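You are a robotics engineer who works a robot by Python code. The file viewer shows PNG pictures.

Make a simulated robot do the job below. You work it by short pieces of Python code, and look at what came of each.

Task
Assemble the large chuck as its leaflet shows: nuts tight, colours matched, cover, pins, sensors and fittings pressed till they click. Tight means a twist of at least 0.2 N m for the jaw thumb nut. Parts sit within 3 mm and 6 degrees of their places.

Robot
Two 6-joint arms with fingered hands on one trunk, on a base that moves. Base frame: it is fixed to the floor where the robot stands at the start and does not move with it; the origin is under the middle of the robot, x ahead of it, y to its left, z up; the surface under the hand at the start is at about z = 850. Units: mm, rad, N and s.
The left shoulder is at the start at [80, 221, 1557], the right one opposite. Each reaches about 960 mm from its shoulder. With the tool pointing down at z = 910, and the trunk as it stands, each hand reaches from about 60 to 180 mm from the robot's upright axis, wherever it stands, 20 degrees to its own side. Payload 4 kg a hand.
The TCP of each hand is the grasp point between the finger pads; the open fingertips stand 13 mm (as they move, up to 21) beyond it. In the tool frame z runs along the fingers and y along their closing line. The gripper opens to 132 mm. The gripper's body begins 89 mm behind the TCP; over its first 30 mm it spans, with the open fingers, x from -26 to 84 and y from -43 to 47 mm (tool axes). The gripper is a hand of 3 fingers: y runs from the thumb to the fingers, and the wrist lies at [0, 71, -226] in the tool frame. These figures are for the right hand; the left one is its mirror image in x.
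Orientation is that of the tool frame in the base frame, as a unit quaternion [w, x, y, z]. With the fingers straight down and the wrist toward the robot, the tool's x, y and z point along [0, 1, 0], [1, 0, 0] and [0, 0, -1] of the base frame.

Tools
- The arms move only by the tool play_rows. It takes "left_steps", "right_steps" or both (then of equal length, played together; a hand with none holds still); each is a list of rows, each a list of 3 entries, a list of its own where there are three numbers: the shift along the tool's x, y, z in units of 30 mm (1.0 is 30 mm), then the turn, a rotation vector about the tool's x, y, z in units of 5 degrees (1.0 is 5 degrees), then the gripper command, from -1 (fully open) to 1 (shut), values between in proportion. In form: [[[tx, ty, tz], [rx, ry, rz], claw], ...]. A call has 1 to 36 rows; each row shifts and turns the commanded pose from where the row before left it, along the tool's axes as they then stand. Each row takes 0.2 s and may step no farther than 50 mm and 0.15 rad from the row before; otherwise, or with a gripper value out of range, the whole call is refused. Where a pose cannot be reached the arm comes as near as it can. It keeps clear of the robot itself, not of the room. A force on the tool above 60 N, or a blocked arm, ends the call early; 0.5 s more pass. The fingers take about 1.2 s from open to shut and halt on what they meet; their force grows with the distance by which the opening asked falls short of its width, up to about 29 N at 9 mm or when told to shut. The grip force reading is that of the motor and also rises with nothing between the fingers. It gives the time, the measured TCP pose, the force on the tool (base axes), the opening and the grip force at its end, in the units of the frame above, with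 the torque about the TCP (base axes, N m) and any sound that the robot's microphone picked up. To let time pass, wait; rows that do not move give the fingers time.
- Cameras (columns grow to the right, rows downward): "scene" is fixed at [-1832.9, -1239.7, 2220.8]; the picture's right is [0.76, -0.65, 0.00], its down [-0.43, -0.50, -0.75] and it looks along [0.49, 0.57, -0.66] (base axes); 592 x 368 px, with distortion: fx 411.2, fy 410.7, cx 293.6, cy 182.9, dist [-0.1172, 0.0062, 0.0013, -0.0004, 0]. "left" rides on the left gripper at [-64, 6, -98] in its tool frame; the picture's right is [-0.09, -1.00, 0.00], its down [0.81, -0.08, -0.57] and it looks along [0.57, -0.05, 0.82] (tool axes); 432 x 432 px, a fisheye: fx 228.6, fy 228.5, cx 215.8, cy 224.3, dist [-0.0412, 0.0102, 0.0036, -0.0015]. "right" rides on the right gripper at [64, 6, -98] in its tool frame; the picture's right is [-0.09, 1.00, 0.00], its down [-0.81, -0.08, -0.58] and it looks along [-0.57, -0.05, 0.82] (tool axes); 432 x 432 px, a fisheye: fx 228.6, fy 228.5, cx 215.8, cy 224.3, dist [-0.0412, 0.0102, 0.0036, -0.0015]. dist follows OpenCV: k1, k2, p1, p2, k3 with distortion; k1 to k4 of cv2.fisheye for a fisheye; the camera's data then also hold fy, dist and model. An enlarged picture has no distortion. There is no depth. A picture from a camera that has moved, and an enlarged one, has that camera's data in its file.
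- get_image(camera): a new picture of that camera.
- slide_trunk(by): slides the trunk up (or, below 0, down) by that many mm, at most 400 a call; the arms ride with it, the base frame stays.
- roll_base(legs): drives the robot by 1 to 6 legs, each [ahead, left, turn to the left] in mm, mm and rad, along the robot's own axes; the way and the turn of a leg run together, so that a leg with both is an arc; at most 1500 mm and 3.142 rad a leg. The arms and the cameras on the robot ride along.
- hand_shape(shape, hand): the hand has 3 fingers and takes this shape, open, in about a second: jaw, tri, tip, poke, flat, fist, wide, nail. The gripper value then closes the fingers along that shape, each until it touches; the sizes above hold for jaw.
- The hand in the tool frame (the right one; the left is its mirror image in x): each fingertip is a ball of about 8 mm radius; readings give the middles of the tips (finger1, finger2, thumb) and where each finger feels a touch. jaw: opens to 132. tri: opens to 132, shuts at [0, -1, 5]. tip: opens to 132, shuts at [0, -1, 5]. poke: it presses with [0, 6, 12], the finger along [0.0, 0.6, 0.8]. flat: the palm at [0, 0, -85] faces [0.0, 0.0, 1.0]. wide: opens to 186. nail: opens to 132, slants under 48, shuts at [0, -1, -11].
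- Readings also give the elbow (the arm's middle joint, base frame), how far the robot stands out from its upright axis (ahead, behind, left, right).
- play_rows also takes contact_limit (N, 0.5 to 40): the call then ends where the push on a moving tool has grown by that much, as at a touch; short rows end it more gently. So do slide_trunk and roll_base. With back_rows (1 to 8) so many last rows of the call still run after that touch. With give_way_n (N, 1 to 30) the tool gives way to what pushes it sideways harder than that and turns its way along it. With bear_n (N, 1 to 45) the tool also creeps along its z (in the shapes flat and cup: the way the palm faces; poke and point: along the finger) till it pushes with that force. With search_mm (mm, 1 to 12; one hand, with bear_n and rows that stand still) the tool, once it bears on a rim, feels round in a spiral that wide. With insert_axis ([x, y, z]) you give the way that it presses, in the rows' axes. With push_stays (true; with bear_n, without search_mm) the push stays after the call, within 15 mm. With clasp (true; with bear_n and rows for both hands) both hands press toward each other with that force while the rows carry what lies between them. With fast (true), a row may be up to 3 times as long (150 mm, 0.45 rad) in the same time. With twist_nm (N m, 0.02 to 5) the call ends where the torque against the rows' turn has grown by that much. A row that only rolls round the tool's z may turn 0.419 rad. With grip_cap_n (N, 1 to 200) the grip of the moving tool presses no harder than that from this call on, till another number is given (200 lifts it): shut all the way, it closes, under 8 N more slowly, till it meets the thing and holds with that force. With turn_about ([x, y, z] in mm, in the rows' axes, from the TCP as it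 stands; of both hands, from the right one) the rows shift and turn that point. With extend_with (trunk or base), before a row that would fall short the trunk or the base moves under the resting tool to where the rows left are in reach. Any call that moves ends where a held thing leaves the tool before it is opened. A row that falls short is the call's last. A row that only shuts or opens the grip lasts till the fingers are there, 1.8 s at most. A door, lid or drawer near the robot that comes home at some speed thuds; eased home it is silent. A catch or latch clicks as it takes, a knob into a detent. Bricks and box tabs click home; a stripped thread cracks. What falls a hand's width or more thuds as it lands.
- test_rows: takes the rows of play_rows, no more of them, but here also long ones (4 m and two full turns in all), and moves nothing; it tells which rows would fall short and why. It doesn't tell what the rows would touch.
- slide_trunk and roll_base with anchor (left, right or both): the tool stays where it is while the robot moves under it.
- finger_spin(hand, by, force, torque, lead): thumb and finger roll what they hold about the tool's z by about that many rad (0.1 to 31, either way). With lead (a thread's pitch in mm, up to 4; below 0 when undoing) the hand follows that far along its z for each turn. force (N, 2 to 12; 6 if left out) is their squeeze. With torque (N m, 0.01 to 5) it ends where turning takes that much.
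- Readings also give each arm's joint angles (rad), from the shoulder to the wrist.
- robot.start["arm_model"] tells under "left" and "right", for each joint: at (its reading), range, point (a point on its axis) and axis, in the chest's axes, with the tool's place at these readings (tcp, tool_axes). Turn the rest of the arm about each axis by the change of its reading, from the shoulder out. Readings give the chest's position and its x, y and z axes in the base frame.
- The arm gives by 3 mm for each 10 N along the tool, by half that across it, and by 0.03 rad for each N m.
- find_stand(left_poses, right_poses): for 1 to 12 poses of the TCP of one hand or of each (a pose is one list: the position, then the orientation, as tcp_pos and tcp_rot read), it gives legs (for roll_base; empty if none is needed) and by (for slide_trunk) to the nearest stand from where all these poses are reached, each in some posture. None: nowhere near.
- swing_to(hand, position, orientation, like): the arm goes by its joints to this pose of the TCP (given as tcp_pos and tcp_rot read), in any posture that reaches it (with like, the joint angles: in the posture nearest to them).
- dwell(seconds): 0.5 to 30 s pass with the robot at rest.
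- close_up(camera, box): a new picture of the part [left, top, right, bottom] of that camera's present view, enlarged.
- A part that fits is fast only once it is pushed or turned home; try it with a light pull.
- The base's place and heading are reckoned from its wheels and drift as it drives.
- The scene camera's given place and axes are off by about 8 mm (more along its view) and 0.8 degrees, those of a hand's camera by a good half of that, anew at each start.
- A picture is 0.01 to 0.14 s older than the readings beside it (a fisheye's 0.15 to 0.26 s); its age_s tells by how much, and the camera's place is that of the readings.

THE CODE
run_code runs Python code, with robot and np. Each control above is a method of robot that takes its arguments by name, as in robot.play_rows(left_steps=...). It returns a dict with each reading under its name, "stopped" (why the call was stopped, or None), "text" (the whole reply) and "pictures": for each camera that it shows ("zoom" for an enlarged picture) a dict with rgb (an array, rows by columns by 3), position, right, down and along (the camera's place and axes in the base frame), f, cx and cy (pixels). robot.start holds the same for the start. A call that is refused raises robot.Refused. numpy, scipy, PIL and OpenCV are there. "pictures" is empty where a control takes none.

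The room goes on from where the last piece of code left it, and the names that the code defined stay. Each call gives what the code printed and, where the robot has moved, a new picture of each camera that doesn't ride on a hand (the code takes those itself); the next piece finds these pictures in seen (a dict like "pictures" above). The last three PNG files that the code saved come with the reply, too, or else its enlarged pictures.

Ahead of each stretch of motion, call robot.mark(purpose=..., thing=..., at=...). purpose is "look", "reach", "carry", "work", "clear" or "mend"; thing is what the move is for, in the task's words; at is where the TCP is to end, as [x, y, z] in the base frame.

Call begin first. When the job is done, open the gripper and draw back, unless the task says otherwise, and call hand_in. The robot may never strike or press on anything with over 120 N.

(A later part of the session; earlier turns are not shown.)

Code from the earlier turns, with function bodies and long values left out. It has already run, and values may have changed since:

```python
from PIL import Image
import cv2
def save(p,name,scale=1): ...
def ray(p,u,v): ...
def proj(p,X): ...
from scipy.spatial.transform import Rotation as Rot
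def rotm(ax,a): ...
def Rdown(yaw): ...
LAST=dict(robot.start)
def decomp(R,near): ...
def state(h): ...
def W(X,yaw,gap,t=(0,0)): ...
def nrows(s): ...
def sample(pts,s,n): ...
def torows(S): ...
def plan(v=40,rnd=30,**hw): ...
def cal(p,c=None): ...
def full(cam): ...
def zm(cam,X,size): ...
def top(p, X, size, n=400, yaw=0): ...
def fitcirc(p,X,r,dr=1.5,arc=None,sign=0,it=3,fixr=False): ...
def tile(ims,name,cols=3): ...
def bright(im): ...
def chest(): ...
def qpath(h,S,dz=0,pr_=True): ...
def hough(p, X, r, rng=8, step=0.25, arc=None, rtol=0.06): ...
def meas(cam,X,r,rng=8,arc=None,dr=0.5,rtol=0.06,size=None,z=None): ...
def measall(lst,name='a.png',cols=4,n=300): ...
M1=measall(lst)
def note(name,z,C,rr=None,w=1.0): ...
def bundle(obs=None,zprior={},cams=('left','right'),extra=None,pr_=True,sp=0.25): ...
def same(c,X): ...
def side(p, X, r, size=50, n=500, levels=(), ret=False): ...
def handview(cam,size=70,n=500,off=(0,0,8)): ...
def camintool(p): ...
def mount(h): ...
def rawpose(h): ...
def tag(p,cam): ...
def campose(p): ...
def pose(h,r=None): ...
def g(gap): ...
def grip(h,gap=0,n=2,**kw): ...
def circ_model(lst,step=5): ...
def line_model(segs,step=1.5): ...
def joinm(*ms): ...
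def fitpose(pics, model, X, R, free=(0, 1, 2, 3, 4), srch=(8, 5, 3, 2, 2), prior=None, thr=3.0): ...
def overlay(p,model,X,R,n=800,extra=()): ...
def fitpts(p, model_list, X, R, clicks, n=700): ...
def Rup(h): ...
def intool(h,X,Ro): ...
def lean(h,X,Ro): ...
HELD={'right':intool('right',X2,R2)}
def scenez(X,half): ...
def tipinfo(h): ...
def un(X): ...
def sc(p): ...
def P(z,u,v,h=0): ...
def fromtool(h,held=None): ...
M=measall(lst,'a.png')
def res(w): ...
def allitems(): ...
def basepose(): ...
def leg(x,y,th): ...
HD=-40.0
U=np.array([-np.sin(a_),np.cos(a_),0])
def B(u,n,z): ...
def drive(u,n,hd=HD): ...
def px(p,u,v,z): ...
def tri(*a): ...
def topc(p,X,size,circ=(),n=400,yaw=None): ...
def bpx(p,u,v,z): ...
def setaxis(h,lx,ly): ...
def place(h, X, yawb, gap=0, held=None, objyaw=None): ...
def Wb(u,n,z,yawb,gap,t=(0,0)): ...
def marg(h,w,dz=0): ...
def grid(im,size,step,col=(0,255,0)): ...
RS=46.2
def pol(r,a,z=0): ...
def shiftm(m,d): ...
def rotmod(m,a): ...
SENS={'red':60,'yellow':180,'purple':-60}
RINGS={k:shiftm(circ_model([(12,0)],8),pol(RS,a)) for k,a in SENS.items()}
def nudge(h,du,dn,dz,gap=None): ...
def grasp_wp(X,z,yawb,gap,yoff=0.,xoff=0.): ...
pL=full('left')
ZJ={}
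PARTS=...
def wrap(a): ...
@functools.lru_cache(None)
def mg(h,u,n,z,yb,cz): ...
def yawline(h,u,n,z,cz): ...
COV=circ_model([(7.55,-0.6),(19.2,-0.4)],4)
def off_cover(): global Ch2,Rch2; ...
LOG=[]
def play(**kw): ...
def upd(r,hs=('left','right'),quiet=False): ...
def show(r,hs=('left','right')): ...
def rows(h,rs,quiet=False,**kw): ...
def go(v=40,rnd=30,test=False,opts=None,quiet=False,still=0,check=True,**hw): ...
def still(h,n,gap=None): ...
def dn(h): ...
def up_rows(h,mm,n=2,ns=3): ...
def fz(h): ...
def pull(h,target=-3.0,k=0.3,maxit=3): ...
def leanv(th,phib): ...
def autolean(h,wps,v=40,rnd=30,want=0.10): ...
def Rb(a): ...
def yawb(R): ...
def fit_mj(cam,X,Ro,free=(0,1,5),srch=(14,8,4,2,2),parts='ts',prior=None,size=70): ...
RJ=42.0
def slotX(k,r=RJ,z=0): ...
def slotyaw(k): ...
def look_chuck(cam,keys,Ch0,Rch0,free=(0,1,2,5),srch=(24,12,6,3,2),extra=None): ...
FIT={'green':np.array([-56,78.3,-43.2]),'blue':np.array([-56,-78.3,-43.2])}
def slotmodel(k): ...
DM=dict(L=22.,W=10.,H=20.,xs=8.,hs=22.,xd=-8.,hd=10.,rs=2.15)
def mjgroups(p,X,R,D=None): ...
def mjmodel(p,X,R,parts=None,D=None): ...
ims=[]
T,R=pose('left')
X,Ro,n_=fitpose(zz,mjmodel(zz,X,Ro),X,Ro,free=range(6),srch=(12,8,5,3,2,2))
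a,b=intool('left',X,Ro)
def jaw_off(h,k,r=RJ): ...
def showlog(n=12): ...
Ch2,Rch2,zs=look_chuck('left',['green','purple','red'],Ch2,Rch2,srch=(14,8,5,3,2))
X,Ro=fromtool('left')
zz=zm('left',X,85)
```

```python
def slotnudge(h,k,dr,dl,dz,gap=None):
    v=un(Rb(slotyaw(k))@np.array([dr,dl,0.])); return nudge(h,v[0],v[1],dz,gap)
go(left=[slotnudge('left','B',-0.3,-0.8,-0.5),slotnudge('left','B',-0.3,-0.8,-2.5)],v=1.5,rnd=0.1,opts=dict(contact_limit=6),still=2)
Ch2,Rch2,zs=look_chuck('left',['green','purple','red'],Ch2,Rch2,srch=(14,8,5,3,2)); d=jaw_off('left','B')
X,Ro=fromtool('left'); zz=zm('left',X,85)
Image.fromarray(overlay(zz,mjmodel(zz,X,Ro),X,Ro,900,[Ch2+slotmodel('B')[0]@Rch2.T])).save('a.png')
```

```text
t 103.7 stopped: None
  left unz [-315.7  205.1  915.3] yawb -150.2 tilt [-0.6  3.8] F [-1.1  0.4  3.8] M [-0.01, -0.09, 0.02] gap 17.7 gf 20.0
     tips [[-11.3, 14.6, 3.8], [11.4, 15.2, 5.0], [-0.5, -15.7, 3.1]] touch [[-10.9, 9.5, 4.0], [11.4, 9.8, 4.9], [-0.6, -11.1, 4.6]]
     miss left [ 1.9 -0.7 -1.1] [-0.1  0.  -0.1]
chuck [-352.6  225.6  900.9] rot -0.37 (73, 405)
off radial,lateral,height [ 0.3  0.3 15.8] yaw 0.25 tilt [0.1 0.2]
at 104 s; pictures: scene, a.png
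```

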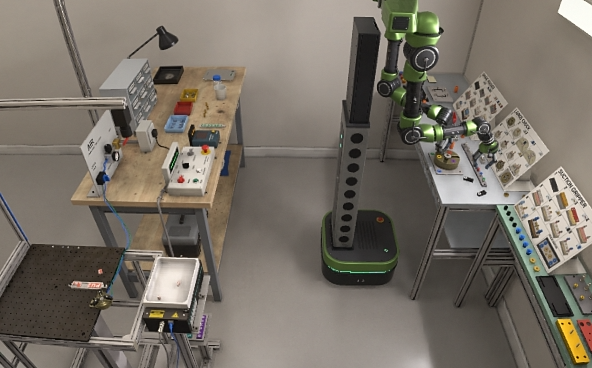

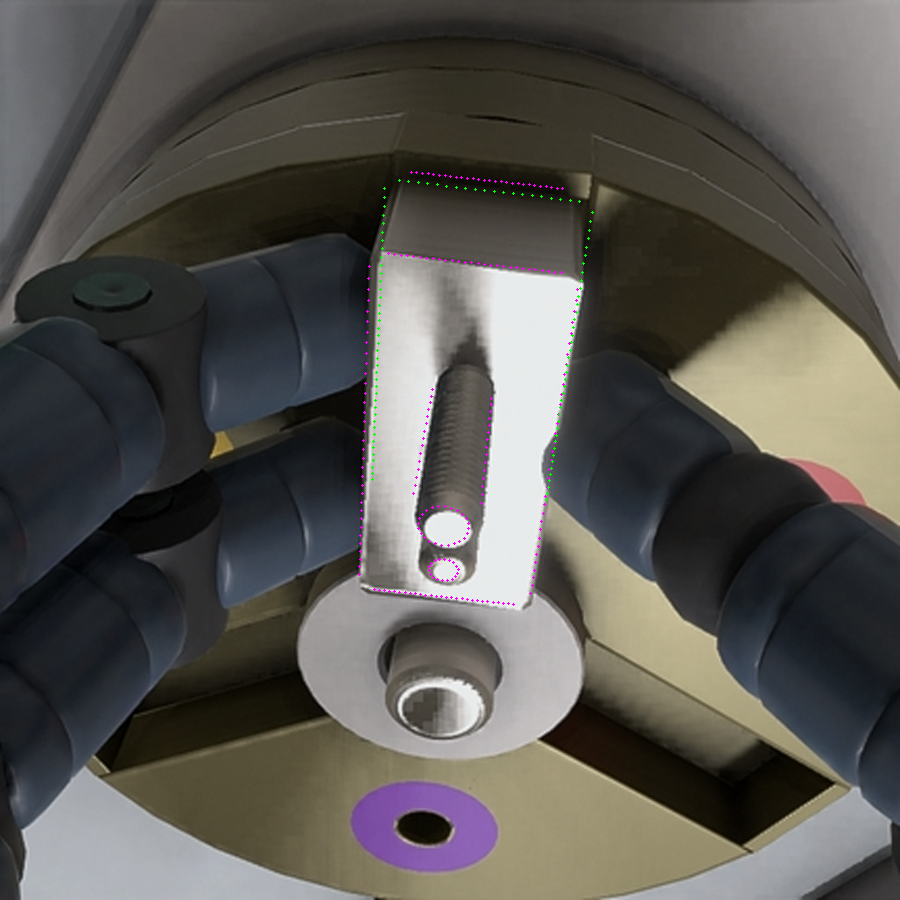

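```python
robot.mark(purpose='clear',thing='master jaw',at=slotX('B',z=50).tolist())
go(left=[nudge('left',0,0,2,34)],still=2)
Ch2,Rch2,zs=look_chuck('left',['green','purple','red'],Ch2,Rch2,srch=(14,8,5,3,2))
def check_mj(cam,k,h0=8):
    X=slotX(k,z=h0); Ro=Rb(slotyaw(k)); zz=zm(cam,X+[0,0,5],80); G=mjgroups(zz,X,Ro); m=joinm(*[G[q] for q in G if q[0]!='b'])
    X,Ro,n_=fitpose(zz,m,X,Ro,free=range(6),srch=(14,8,5,3,2,2),prior=[.3,.3,3,1,1,.3]); print('seated jaw',Rb(slotyaw(k)).T@(X-slotX(k)),'tilt',np.degrees(un(Ro[:,2])[:2]),n_); return overlay(zz,m,X,Ro,800)
Image.fromarray(check_mj('left','B')).save('a.png')
```

```text
t 105.9 stopped: None
  left unz [-315.8  205.2  918.8] yawb -150.0 tilt [-0.7  3.7] F [-1.5 -1.9  5.7] M [-0.03, -0.14, 0.03] gap 37.1 gf 0.1
     tips [[-11.5, 24.7, 4.7], [11.8, 25.3, 6.0], [0.4, -28.5, 4.1]] touch [None, None, [-4.4, -31.2, 13.9]]
     miss left [-0.1  0.   1.5] [ 0.2 -0.  -0.1]
chuck [-353.   226.1  903. ] rot -0.18 (78, 405)
seated jaw [-0.8  0.3  6. ] tilt [ 1.2 -1.6] (113, 196)
at 106 s; pictures: scene, a.png
```

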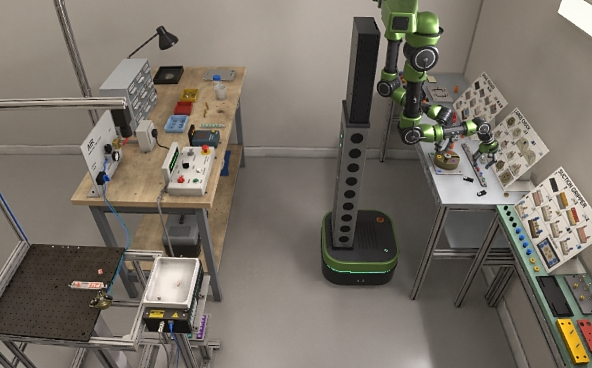

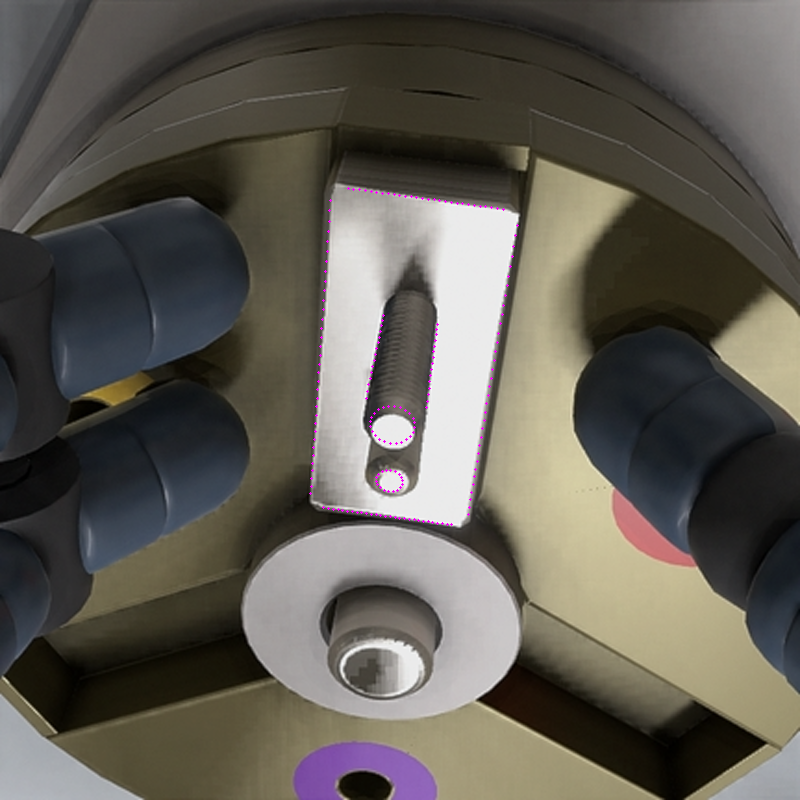

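```python
print('or1 top',un(px(cal(pL),505,315,904)),'base',un(px(cal(pL),497,290,850)),'or2 base',un(px(cal(pL),428,22,850)))
def grasp_wp(X,z,yawb_,gap,yoff=0.,xoff=0.,roll=0.):
    R=Rdown(yawb_+HD)@rotm([1,0,0],np.radians(-roll)); P=np.array(X,float)-yoff*R[:,1]-xoff*R[:,0]-4.5*R[:,2]; y,t=decomp(R,yawb_+HD); return W([P[0],P[1],z],y,gap,t)
u,n,a=PARTS['mj2']; Xm=B(u,n,869.6); Rm=Rb(a)
robot.mark(purpose='reach',thing='master jaw',at=Xm.tolist())
s=state('left')
go(left=[W([s[0],s[1],965],s[3],34,s[4:6]),grasp_wp(Xm,950,a-90,32,roll=3.4),grasp_wp(Xm,905,a-90,32,roll=3.4)],v=36,rnd=30,still=2)
def fit_mj(cam,X,Ro,free=(0,1,5),srch=(14,8,4,2,2),prior=None,size=75,groups=None):
    zz=zm(cam,X+[0,0,3],size); G=mjgroups(zz,X,Ro); m=joinm(*[G[k] for k in G if groups is None or k[0] in groups]); X,Ro,n_=fitpose(zz,m,X,Ro,free=free,srch=srch,prior=prior)
    print('jaw',un(X),'yaw %.2f'%yawb(Ro),'tilt',np.degrees(un(Ro[:,2])[:2]),n_); return X,Ro,overlay(zz,m,X,Ro,800)
Xm,Rm,im=fit_mj('left',Xm,Rm,srch=(25,15,8,4,2),groups='xy'); Xm,Rm,im=fit_mj('left',Xm,Rm,free=(0,1,2,5),srch=(4,2,2)); Image.fromarray(im).save('a.png'); save(full('left'),'left.png',2)
```

```text
or1 top [-195.1  306.8  904. ] base [-197.5  305.2  850. ] or2 base [-77.3 411.5 850. ]
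t 109.1 stopped: None
  left unz [-119.4  343.5  901.3] yawb -82.9 tilt [-2.9  2.2] F [-0.   0.5 -0.6] M [0.03, 0.01, -0.01] gap 31.6 gf 0.0
     miss left [-1.3  0.1 -3.7] [-0.5 -0.   0.3]
jaw [-120.3  343.1  869.6] yaw 8.46 tilt [0. 0.] (63, 124)
jaw [-120.3  342.8  869.6] yaw 8.49 tilt [0. 0.] (103, 224)
at 109 s; pictures: scene, a.png, left.png
```

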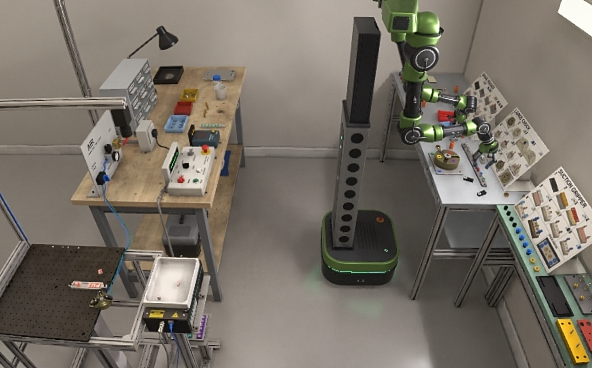

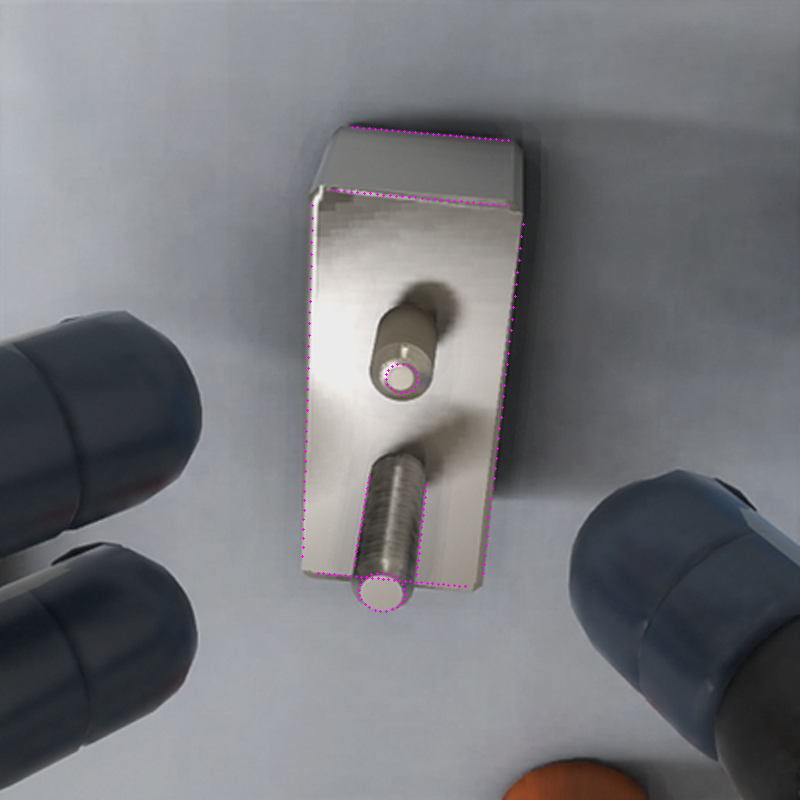

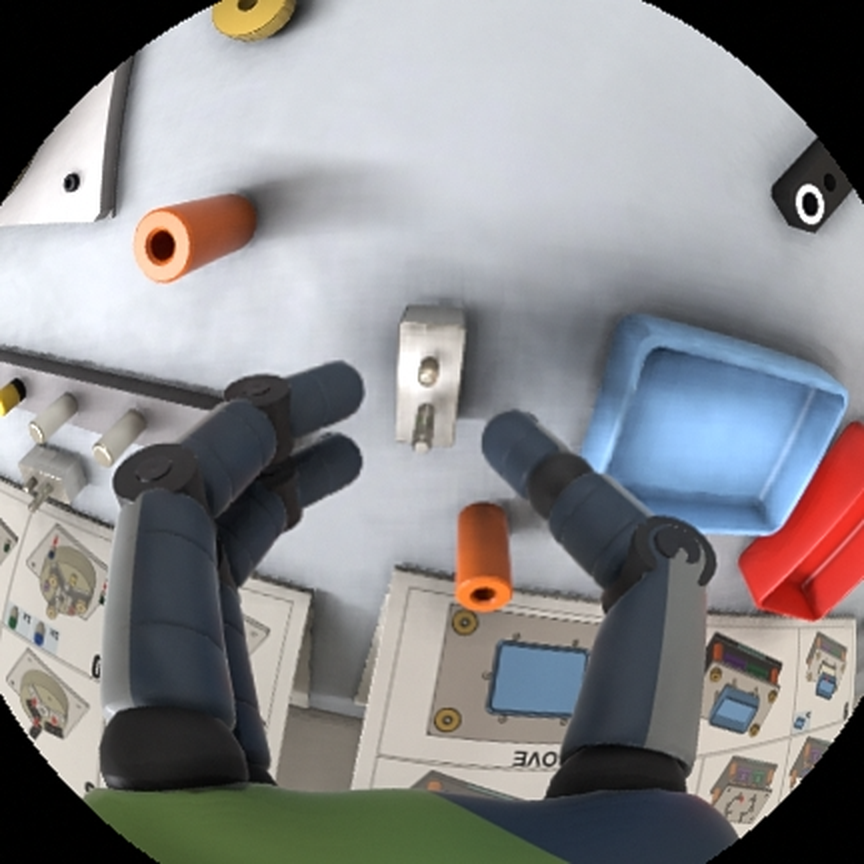

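```python
go(left=[grasp_wp(Xm,Xm[2]+1.0,yawb(Rm)-90,30,0.3,roll=3.4)],v=16)
grip('left',0,n=4,grip_cap_n=20)
X,Ro,im0=fit_mj('left',Xm,Rm,free=range(6),srch=(14,8,5,3,2,2),prior=[1,1,.4,2,2,1]); HELD['left']=lean('left',X,Ro)
robot.mark(purpose='carry',thing='master jaw',at=slotX('C',z=15).tolist())
s=state('left'); w=place('left',slotX('C',z=31),-210,objyaw=slotyaw('C')); w1=w.copy(); w1[2]=968
go(left=[W([s[0],s[1],968],s[3]-8,0,s[4:6]),w1,w],v=32,rnd=30,still=2)
save(full('left'),'left.png',2); Image.fromarray(im0).save('a.png')
```

```text
t 110.0 stopped: None
  left unz [-117.9  343.1  871.3] yawb -81.2 tilt [-3.2  1.9] F [ 0.4 -0.1 -0.4] M [-0.01, -0.03, -0.01] gap 30.1 gf 0.2
     miss left [1.8 0.4 0.7] [ 0.3 -0.3  0.1]
t 111.4 stopped: None
  left unz [-117.7  343.2  871. ] yawb -81.2 tilt [-3.2  1.9] F [-0.1 -0.  -0.1] M [-0.01, 0.0, -0.02] gap 16.8 gf 19.8
     tips [[-11.7, 15.8, 5.7], [12.0, 16.5, 4.7], [-0.4, -15.2, 2.7]] touch [[-11.8, 11.4, 3.7], [10.8, 10.5, 5.1], [-0.2, -9.7, 4.0]]
jaw [-119.3  341.3  871.5] yaw 9.66 tilt [-1.5 -0.5] (127, 224)
in tool [-2.05, 1.29, -0.5] axis lean deg (x,y) [-0.7  5.1]
t 115.9 stopped: None
  left unz [-393.9  205.5  931.9] yawb -211.3 tilt [5.3 0.9] F [-0.3  0.4 -1.9] M [0.01, -0.01, 0.0] gap 16.7 gf 19.8
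     tips [[-11.7, 15.8, 5.7], [12.3, 14.3, 4.3], [-0.3, -16.4, 2.2]] touch [[-12.0, 9.4, 4.8], [11.2, 10.5, 4.0], [-0.4, -9.3, 3.7]]
     miss left [-2.1  0.6 -1.5] [-0.3  0.2 -0.1]
at 116 s; pictures: scene, left.png, a.png
```

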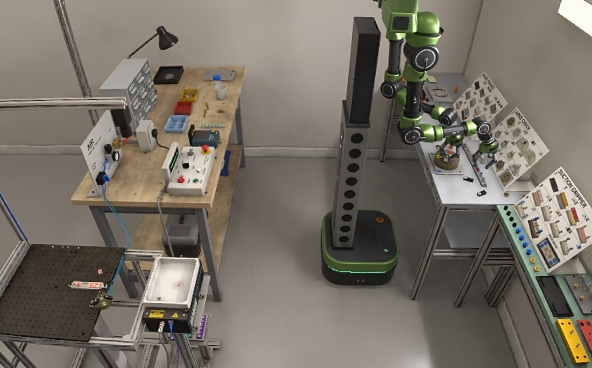

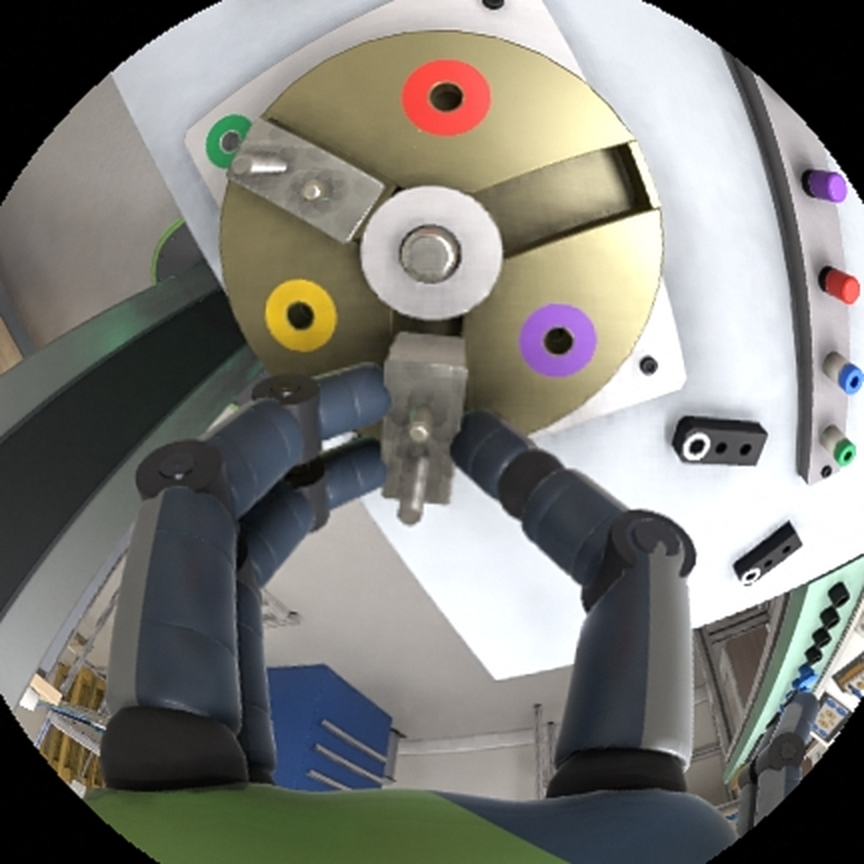

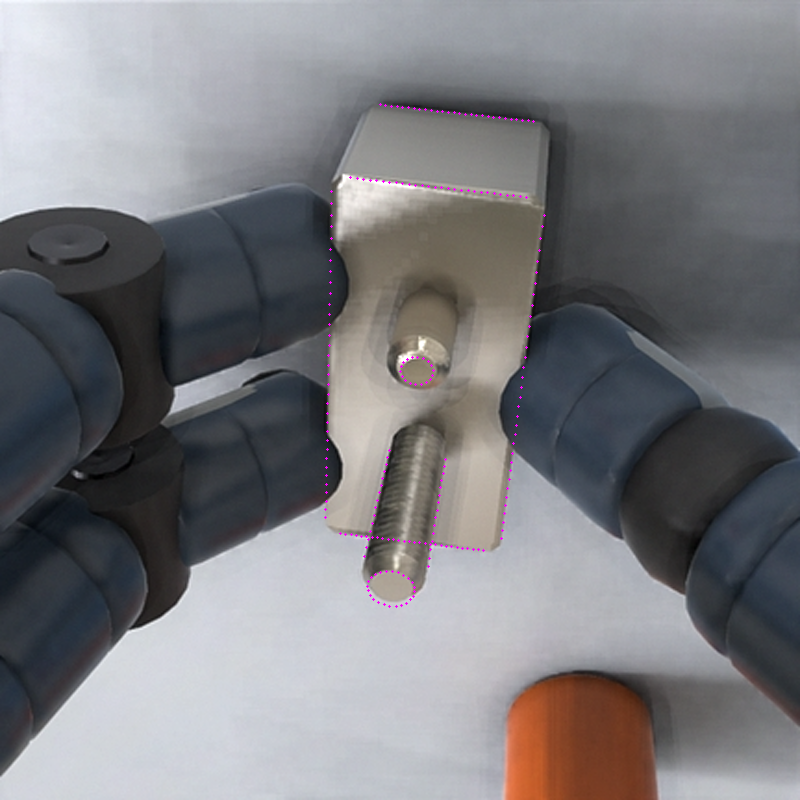

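```python
def look_chuck(cam,keys,Ch0,Rch0,free=(0,1,2,5),srch=(24,12,6,3,2)):
    zs=[zm(cam,Ch0+Rch0@(pol(RS,SENS[k]) if k in SENS else FIT[k]),40) for k in keys]
    X,R,n_=fitpose(zs,joinm(*[RINGS[k] for k in keys]),Ch0,Rch0,free=free,srch=srch,prior=[3,3,2,.3,.3,0.15]); print('chuck',un(X),'rot %.2f'%yawb(R),np.degrees(un(R[:,2]))[:2],n_); return X,R,zs
Ch2,Rch2,zs=look_chuck('left',['red','yellow','purple'],Ch2,Rch2)
X,Ro,im0=fit_mj('left',*fromtool('left'),free=range(6),srch=(10,6,4,3,2,2),prior=[1,1,.4,2,2,1]); HELD['left']=lean('left',X,Ro)
d=jaw_off('left','C')
imB=check_mj('left','B')
zc=zm('left',Ch2+[0,0,7],55); Xc,_,n_=fitpose(zc,COV,Ch2+[0,0,7],np.eye(3),free=(0,1,2),srch=(8,4,2,2)); print('cover',Rch2.T@(Xc-Ch2),n_)
tile([im0,imB],'a.png',2)
```

```text
chuck [-352.2  225.6  901.5] rot -0.35 [0. 0.] (106, 405)
jaw [-391.8  205.7  932.7] yaw -120.50 tilt [-1.8 -0.2] (134, 224)
in tool [-1.88, 1.01, -0.66] axis lean deg (x,y) [0.8 4.5]
off radial,lateral,height [ 2.2  2.8 31.1] yaw -0.16 tilt [-1.8 -0.2]
seated jaw [-0.2 -0.3 10.3] tilt [0.1 0.8] (120, 196)
cover [0.1 0.1 7.4] (82, 180)
at 116 s; pictures: a.png
```

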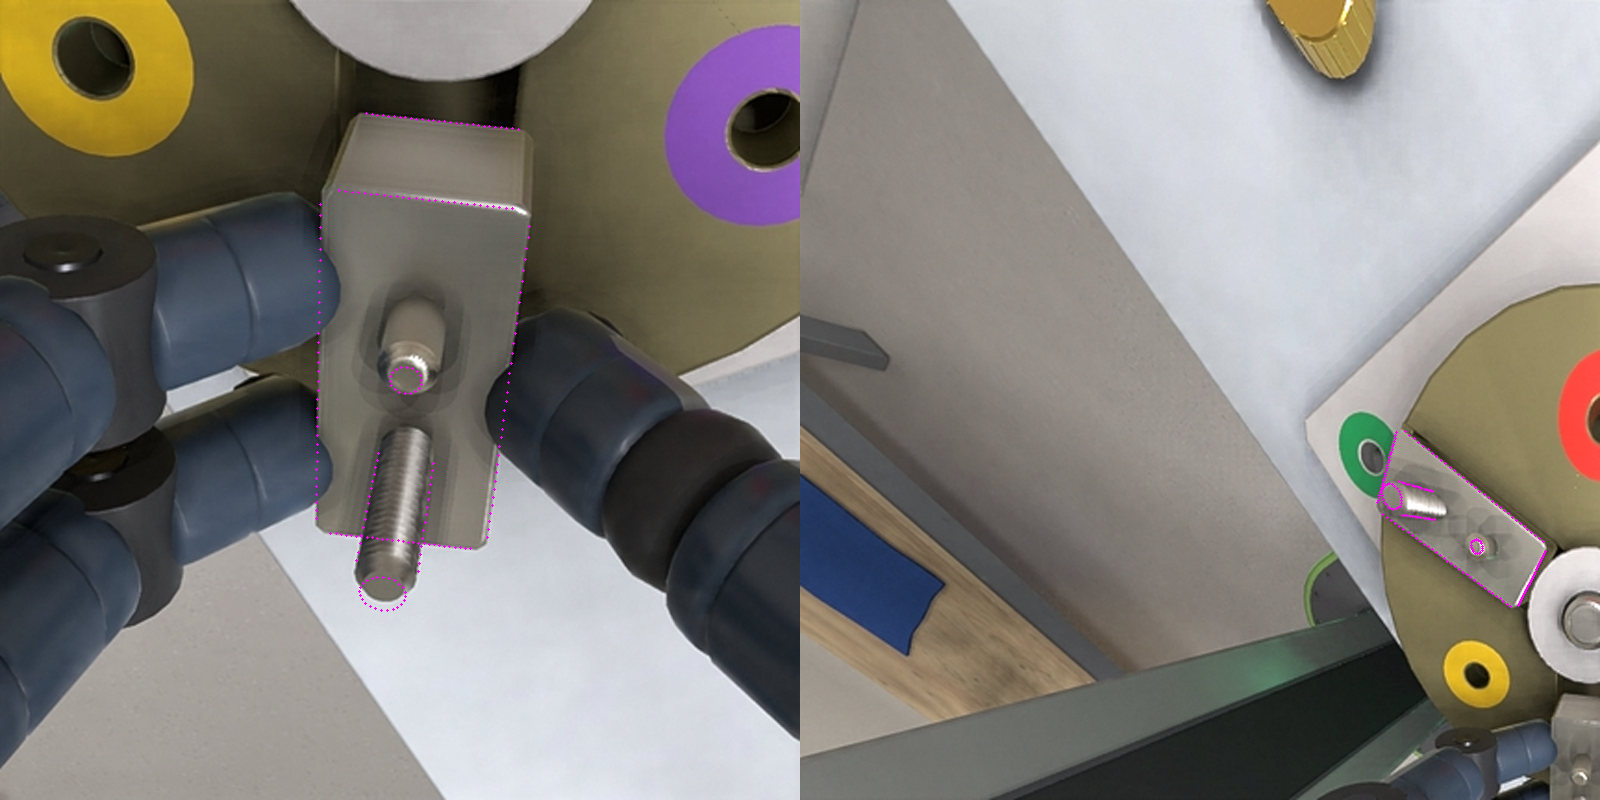

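```python
setaxis('left',0.2,4.5)
X,Ro,im0=fit_mj('left',*fromtool('left'),free=(0,1,2,5),srch=(4,3,2,2),prior=[1,1,.3,2,2,1],groups='xyb'); HELD['left']=lean('left',X,Ro); jaw_off('left','C')
go(left=[place('left',slotX('C',z=28.5),-210,objyaw=slotyaw('C'))],v=4,still=2)
Ch2,Rch2,zs=look_chuck('left',['red','yellow','purple'],Ch2,Rch2,srch=(14,8,5,3,2)); d=jaw_off('left','C')
if abs(d[0])<1.6 and abs(d[1])<1.6:
    go(left=[slotnudge('left','C',-d[0]*0.7,-d[1]*0.7,-1.5),slotnudge('left','C',-d[0]*0.7,-d[1]*0.7,15.5-d[2])],v=4,rnd=0.5,opts=dict(contact_limit=5),still=1)
    Ch2,Rch2,zs=look_chuck('left',['red','yellow','purple'],Ch2,Rch2,srch=(14,8,5,3,2)); d=jaw_off('left','C')
X,Ro=fromtool('left'); zz=zm('left',X,85)
Image.fromarray(overlay(zz,mjmodel(zz,X,Ro),X,Ro,900,[Ch2+slotmodel('C')[0]@Rch2.T])).save('a.png')
```

```text
jaw [-391.7  205.7  932.6] yaw -120.48 tilt [-1.3  0.1] (95, 152)
in tool [-1.98, 1.01, -0.58] axis lean deg (x,y) [0.2 4.5]
off radial,lateral,height [ 2.1  2.8 31. ] yaw -0.13 tilt [-1.3  0.1]
t 117.2 stopped: None
  left unz [-390.   204.3  928.8] yawb -211.2 tilt [4.1 1.3] F [-0.2 -0.  -1.4] M [-0.02, 0.01, -0.04] gap 16.7 gf 19.5
     tips [[-11.7, 15.8, 5.7], [12.3, 14.3, 4.3], [-0.3, -16.4, 2.2]] touch [[-12.7, 9.0, 4.0], [10.5, 10.0, 5.1], [-0.1, -9.3, 3.9]]
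     miss left [ 0.7  0.1 -0.6] [ 0.  -0.1 -0.3]
chuck [-351.9  225.7  901.8] rot -0.34 [0. 0.] (110, 405)
off radial,lateral,height [-0.3 -0.1 27.6] yaw -0.01 tilt [-0.1 -0.3]
t 118.5 stopped: None
  left unz [-391.5  202.6  917.1] yawb -211.2 tilt [4.  1.4] F [ 0.4 -0.3  0. ] M [-0.01, -0.02, 0.01] gap 15.3 gf 20.4
     tips [[-12.2, 15.2, 5.9], [12.3, 14.3, 4.3], [0.3, -15.4, 3.7]] touch [[-11.9, 10.2, 4.1], [11.1, 9.0, 4.8], [0.1, -11.5, 5.2]]
     miss left [-1.3 -1.7  0.5] [ 0.  -0.1  0. ]
chuck [-353.3  224.8  900.5] rot -0.33 [0. 0.] (108, 405)
off radial,lateral,height [ 0.2 -0.8 17.3] yaw 0.01 tilt [-0.  -0.3]
at 119 s; pictures: scene, a.png
```

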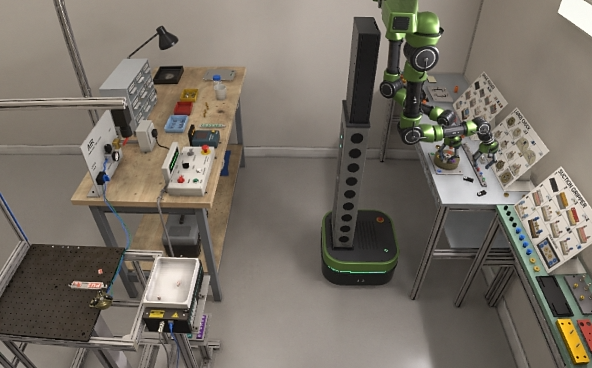

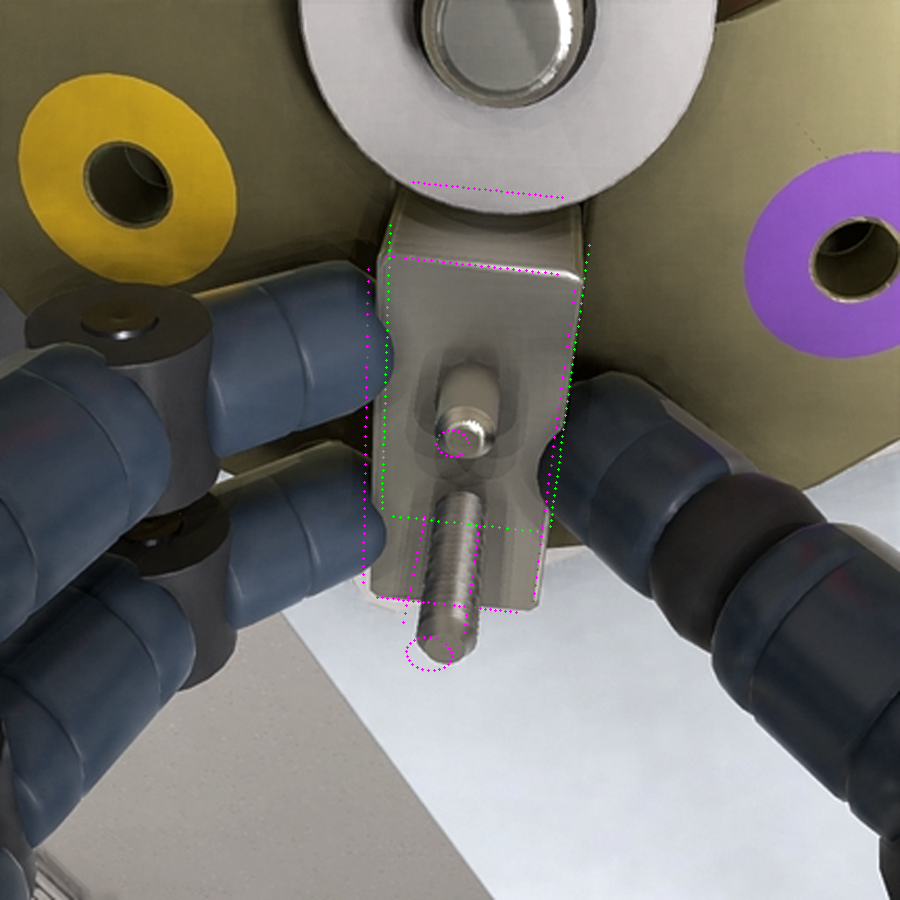

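```python
robot.mark(purpose='clear',thing='master jaw',at=slotX('C',z=50).tolist())
go(left=[nudge('left',0,0,3.5,32)],still=2)
Ch2,Rch2,zs=look_chuck('left',['red','yellow','purple'],Ch2,Rch2,srch=(14,8,5,3,2))
Image.fromarray(check_mj('left','C')).save('a.png')
```

```text
t 119.6 stopped: None
  left unz [-389.7  202.8  920.1] yawb -211.2 tilt [4.1 1.3] F [-0.1  0.   0. ] M [0.0, 0.0, 0.02] gap 31.4 gf 0.1
     miss left [ 1.8  0.2 -0.6] [ 0.   0.1 -0.1]
chuck [-351.9  225.2  900.9] rot -0.31 [0. 0.] (105, 405)
seated jaw [-0.2 -0.2  8.9] tilt [0.9 1.1] (125, 196)
at 120 s; pictures: scene, a.png
```

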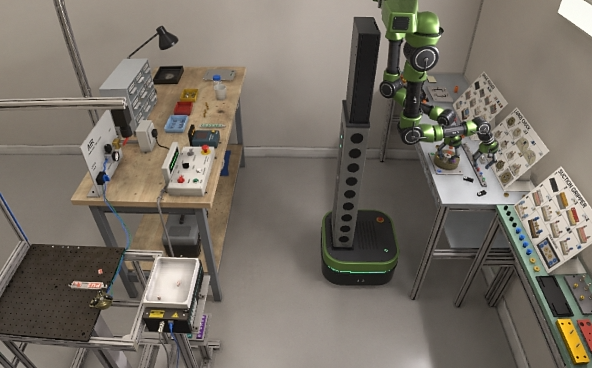

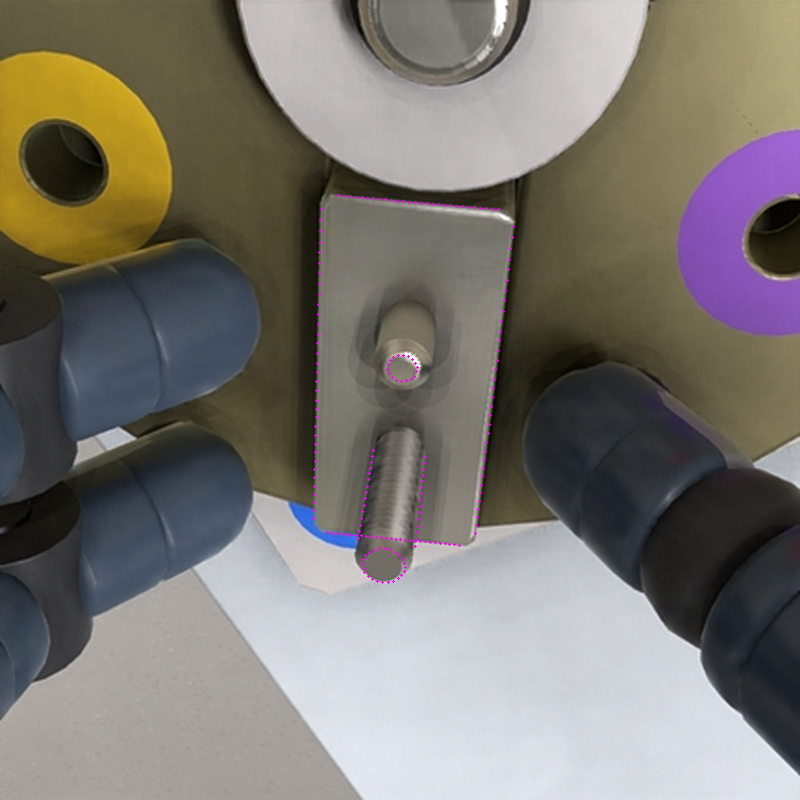

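```python
def scenez(X,half):
    p=sc(robot.get_image(camera='scene')['pictures']['scene']); u,v=proj(p,X)[0]
    return sc(robot.close_up(camera='scene',box=[int(u-half*1.55),int(max(0,v-half)),int(min(592,u+half*1.55)),int(v+half)])['pictures']['zoom'])
T,R=pose('right'); zz=scenez(T+[0,0,60],26)
gy,gz=np.meshgrid(np.arange(-100,100,0.25),np.arange(-170,30,0.25))
uv=proj(zz,T+gy.reshape(-1,1)*R[:,1]+gz.reshape(-1,1)*R[:,2]).reshape(800,800,2).astype(np.float32)
im=cv2.remap(zz['rgb'],uv[...,0],uv[...,1],cv2.INTER_CUBIC)
for a in range(0,800,40):
    for b in range(0,800,40): cv2.circle(im,(a,b),3 if a==400 or b==680 else 1,(255,0,0),-1)
Image.fromarray(im).save('a.png'); print(LAST['right_fingertips'])
pR=full('right'); save(pR,'right.png',2)
```

```text
[[12.2, 26.3, 5.0], [-11.9, 25.1, 6.0], [-0.2, -26.7, 4.8]]
at 120 s; pictures: a.png, right.png
```

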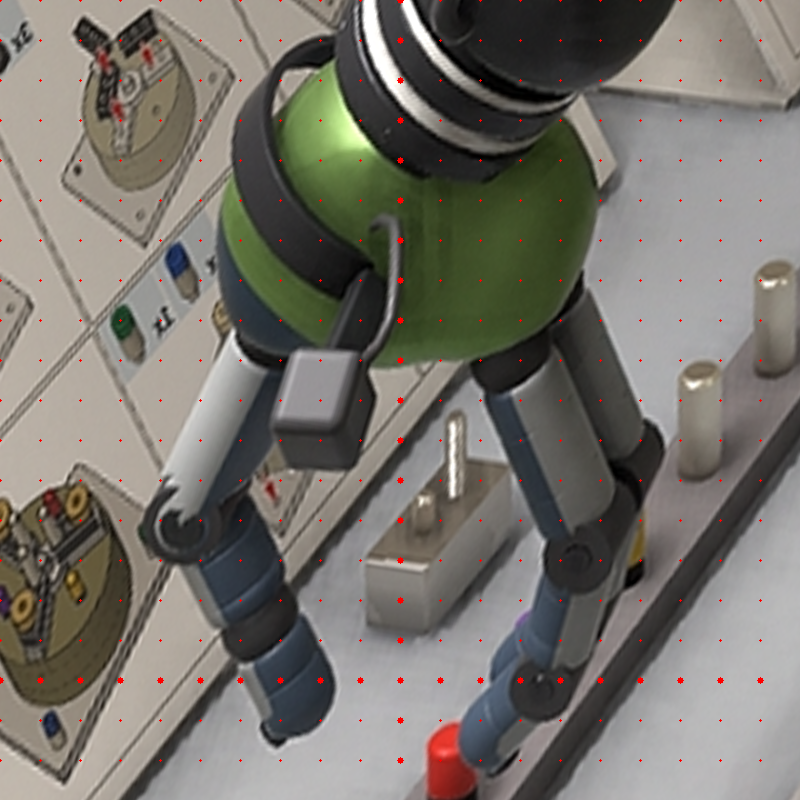

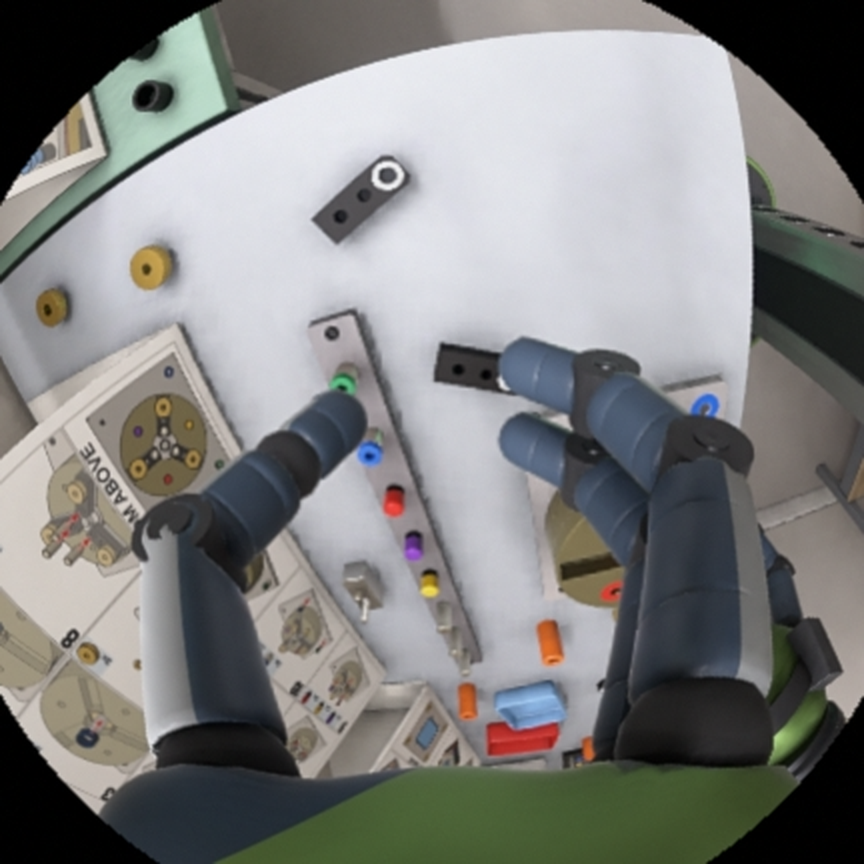

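```python
print('leaflet foot',un(px(pR,178,325,851)),un(px(pR,385,672,851)))
lst=[('nutB','right',bpx(pR,151,267,863),12.8,dict(rng=4)),('nutC','right',bpx(pR,51,307,863),12.8,dict(rng=5)),('tj2ring','right',bpx(pR,388,174,862),7.45,dict(rng=4))]
M4=measall(lst,'b.png')
for k,v in M4.items(): print(k,un(v[1]))
pR_wait=pR
u,n,a=PARTS['mj3']; Xm=B(u,n,869.6); Rm=Rb(a)
u3,n3,a3=PARTS['tj3']; Xt=B(u3,n3,863)
robot.mark(purpose='reach',thing='master jaw',at=Xm.tolist())
s=state('left')
go(left=[W([s[0],s[1],985],s[3]+5,34,s[4:6]),grasp_wp(Xt,965,a3-270,32,roll=4),grasp_wp(Xt,905,a3-270,32,roll=4)],
   right=[Wb(-450,400,985,175,30),grasp_wp(Xm+B(0,-1.5,0),950,a+90,29),grasp_wp(Xm+B(0,-1.5,0),912,a+90,29)],v=36,rnd=30,still=2)
Xm,Rm,im=fit_mj('right',Xm,Rm,srch=(25,15,8,4,2),groups='xy'); Image.fromarray(im).save('a.png'); pR=full('right'); save(pR,'right.png',2)
```

```text
leaflet foot [-571.8  484.3  851. ] [-145.2  493.9  851. ]
nutB right [ -26.1 -779.1  863. ] 12.75 0.09
nutC right [  37.6 -852.7  863. ] 13.06 0.08
tj2ring right [-134.9 -681.8  862. ] 7.41 0.02
('nutB', 'right') [-613.6  480.8  863. ]
('nutC', 'right') [-629.1  576.9  863. ]
('tj2ring', 'right') [-609.   334.9  862. ]
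t 123.7 stopped: None
  left unz [  0.7 222.4 906. ] yawb -116.0 tilt [-1.5  3.9] F [0.  0.2 0.1] M [0.0, -0.02, 0.0] gap 31.9 gf 0.1
  right unz [-326.6  446.2  911.5] yawb 180.8 tilt [-0.1  0.3] F [-0.   0.1 -0.1] M [-0.01, -0.02, 0.0] gap 28.1 gf 0.0
     miss left [-0.6 -2.8  1. ] [-0.   0.1  0.2]
     miss right [ 0.7 -1.  -0.5] [-0.1 -0.1  0.3]
jaw [-327.1  447.2  869.6] yaw 91.55 tilt [0. 0.] (46, 124)
at 124 s; pictures: scene, b.png, a.png, right.png
```

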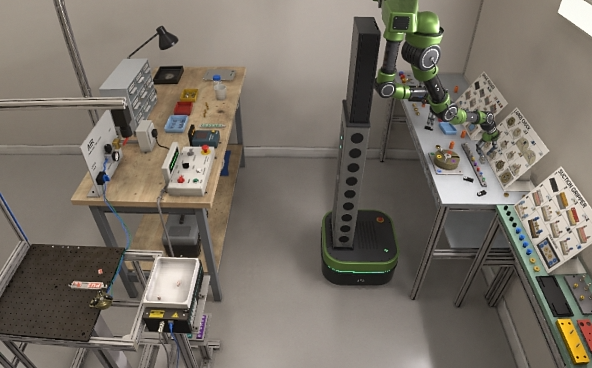

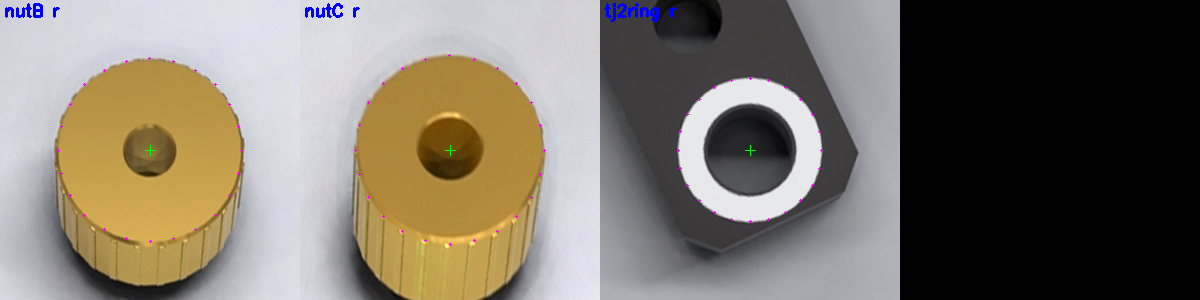

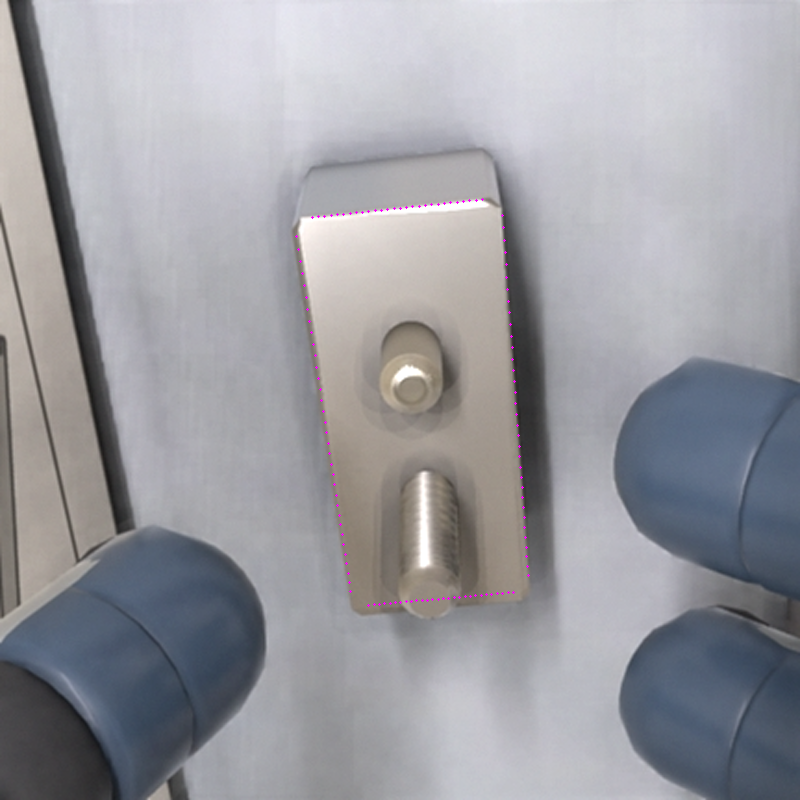

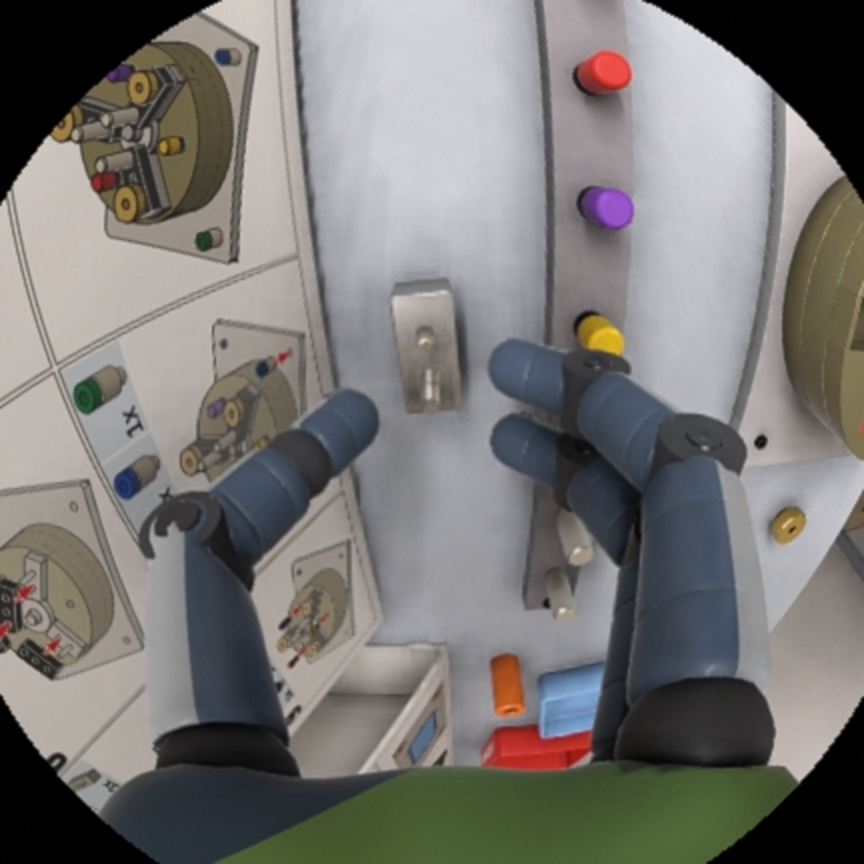

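```python
lst=[('nutA','right',bpx(pR,790,525,863),12.8,dict(rng=5))]
M5=measall(lst,'b.png'); z,C,rr=M5[('nutA','right')]; print(un(C))
ims=[]
for nm,(z,C,rr) in dict(nutA=M5[('nutA','right')],nutB=M4[('nutB','right')],nutC=M4[('nutC','right')],nutD=M1[('nutD','left')],n3=M[('n3','right')]).items():
    z=dict(z); im=bright(top(z,C,34,300,HD)).copy(); cv2.putText(im,nm,(4,16),0,0.6,(0,0,255),2); ims.append(im)
tile(ims,'b.png',5)
print('foot',un(px(pR,308,200,851)),un(px(pR,330,370,851)),un(px(pR,383,620,851)))
uL=un(px(pR,383,620,851))[0]
for uv in ((340,675),(300,725),(275,755)):
    o,d=ray(pR,uv[0]/2,uv[1]/2); t=(uL-o@U)/(d@U); print('left edge',un(o+t*d))
```

```text
nutA right [  41.  -305.2  863. ] 13.07 0.24
[-207.5  227.6  863. ]
foot [-383.7  484.7  851. ] [-316.3  486.8  851. ] [-145.2  490.1  851. ]
left edge [-145.2  513.8  891.9]
left edge [-145.2  534.   927.2]
left edge [-145.2  546.2  948.3]
at 124 s; pictures: b.png
```

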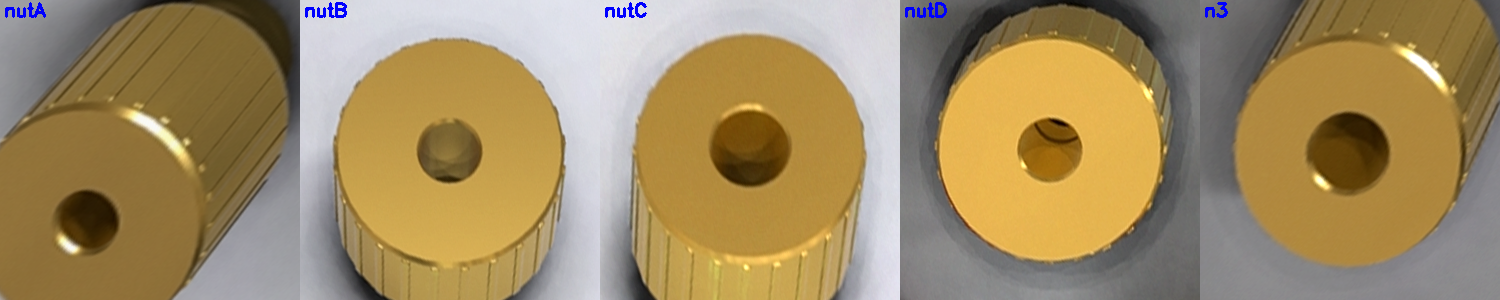

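```python
Xm,Rm,im=fit_mj('right',Xm+[0,0,1],Rm,free=(0,1,2,5),srch=(6,4,2,2),prior=[2,2,0.3,1,1,1])
go(right=[grasp_wp(Xm,Xm[2]+0.3,yawb(Rm)+90,27,0.0,roll=2)],v=14,opts=dict(contact_limit=3))
if not LAST['stopped']:
    grip('right',0,n=4,grip_cap_n=20)
    X,Ro,im0=fit_mj('right',Xm,Rm,free=range(6),srch=(14,8,5,3,2,2),prior=[1,1,.4,2,2,1]); HELD['right']=lean('right',X,Ro)
    Image.fromarray(im0).save('a.png')
    s=state('right'); w=place('right',slotX('A',z=31),90,objyaw=slotyaw('A')); w1=w.copy(); w1[2]=950; w1[3]+=8
    wps=[W(s[:3]+B(0,-8,70),s[3]-3,0,s[4:6]),w1,w]
    S=go(right=wps,v=32,rnd=25,test=True); print(qpath('right',S['right'],pr_=False)[:,-1].round(2).tolist())
```

```text
jaw [-327.7  447.3  872.1] yaw 91.76 tilt [0. 0.] (116, 224)
t 126.0 stopped: None
  right unz [-326.   448.5  870.3] yawb 181.8 tilt [1.  1.2] F [-0.3 -1.1  0.2] M [0.05, 0.0, -0.01] gap 26.5 gf 0.0
     miss right [ 1.6  1.1 -2.2] [ 0.  -0.3 -0.3]
t 127.7 stopped: None
  right unz [-326.4  449.4  871.2] yawb 181.8 tilt [1.  1.3] F [0.  0.  0.1] M [-0.01, 0.02, -0.02] gap 15.3 gf 19.5
     tips [[11.6, 17.1, 4.6], [-12.9, 16.1, 4.9], [0.0, -14.7, 2.9]] touch [[11.7, 11.1, 5.1], [-11.5, 10.5, 4.9], [0.6, -9.5, 4.2]]
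jaw [-326.4  447.4  871.7] yaw 90.58 tilt [ 0.7 -2.1] (81, 224)
in tool [-0.04, 1.99, -0.39] axis lean deg (x,y) [-0.7  3.7]
14 rows: every row is in reach
[0.25, 0.48, 0.54, 0.64, 0.8, 0.92, 0.81, 0.71, 0.61, 0.5, 0.4, 0.3, 0.22, 0.16, 0.15]
at 128 s; pictures: scene, a.png
```

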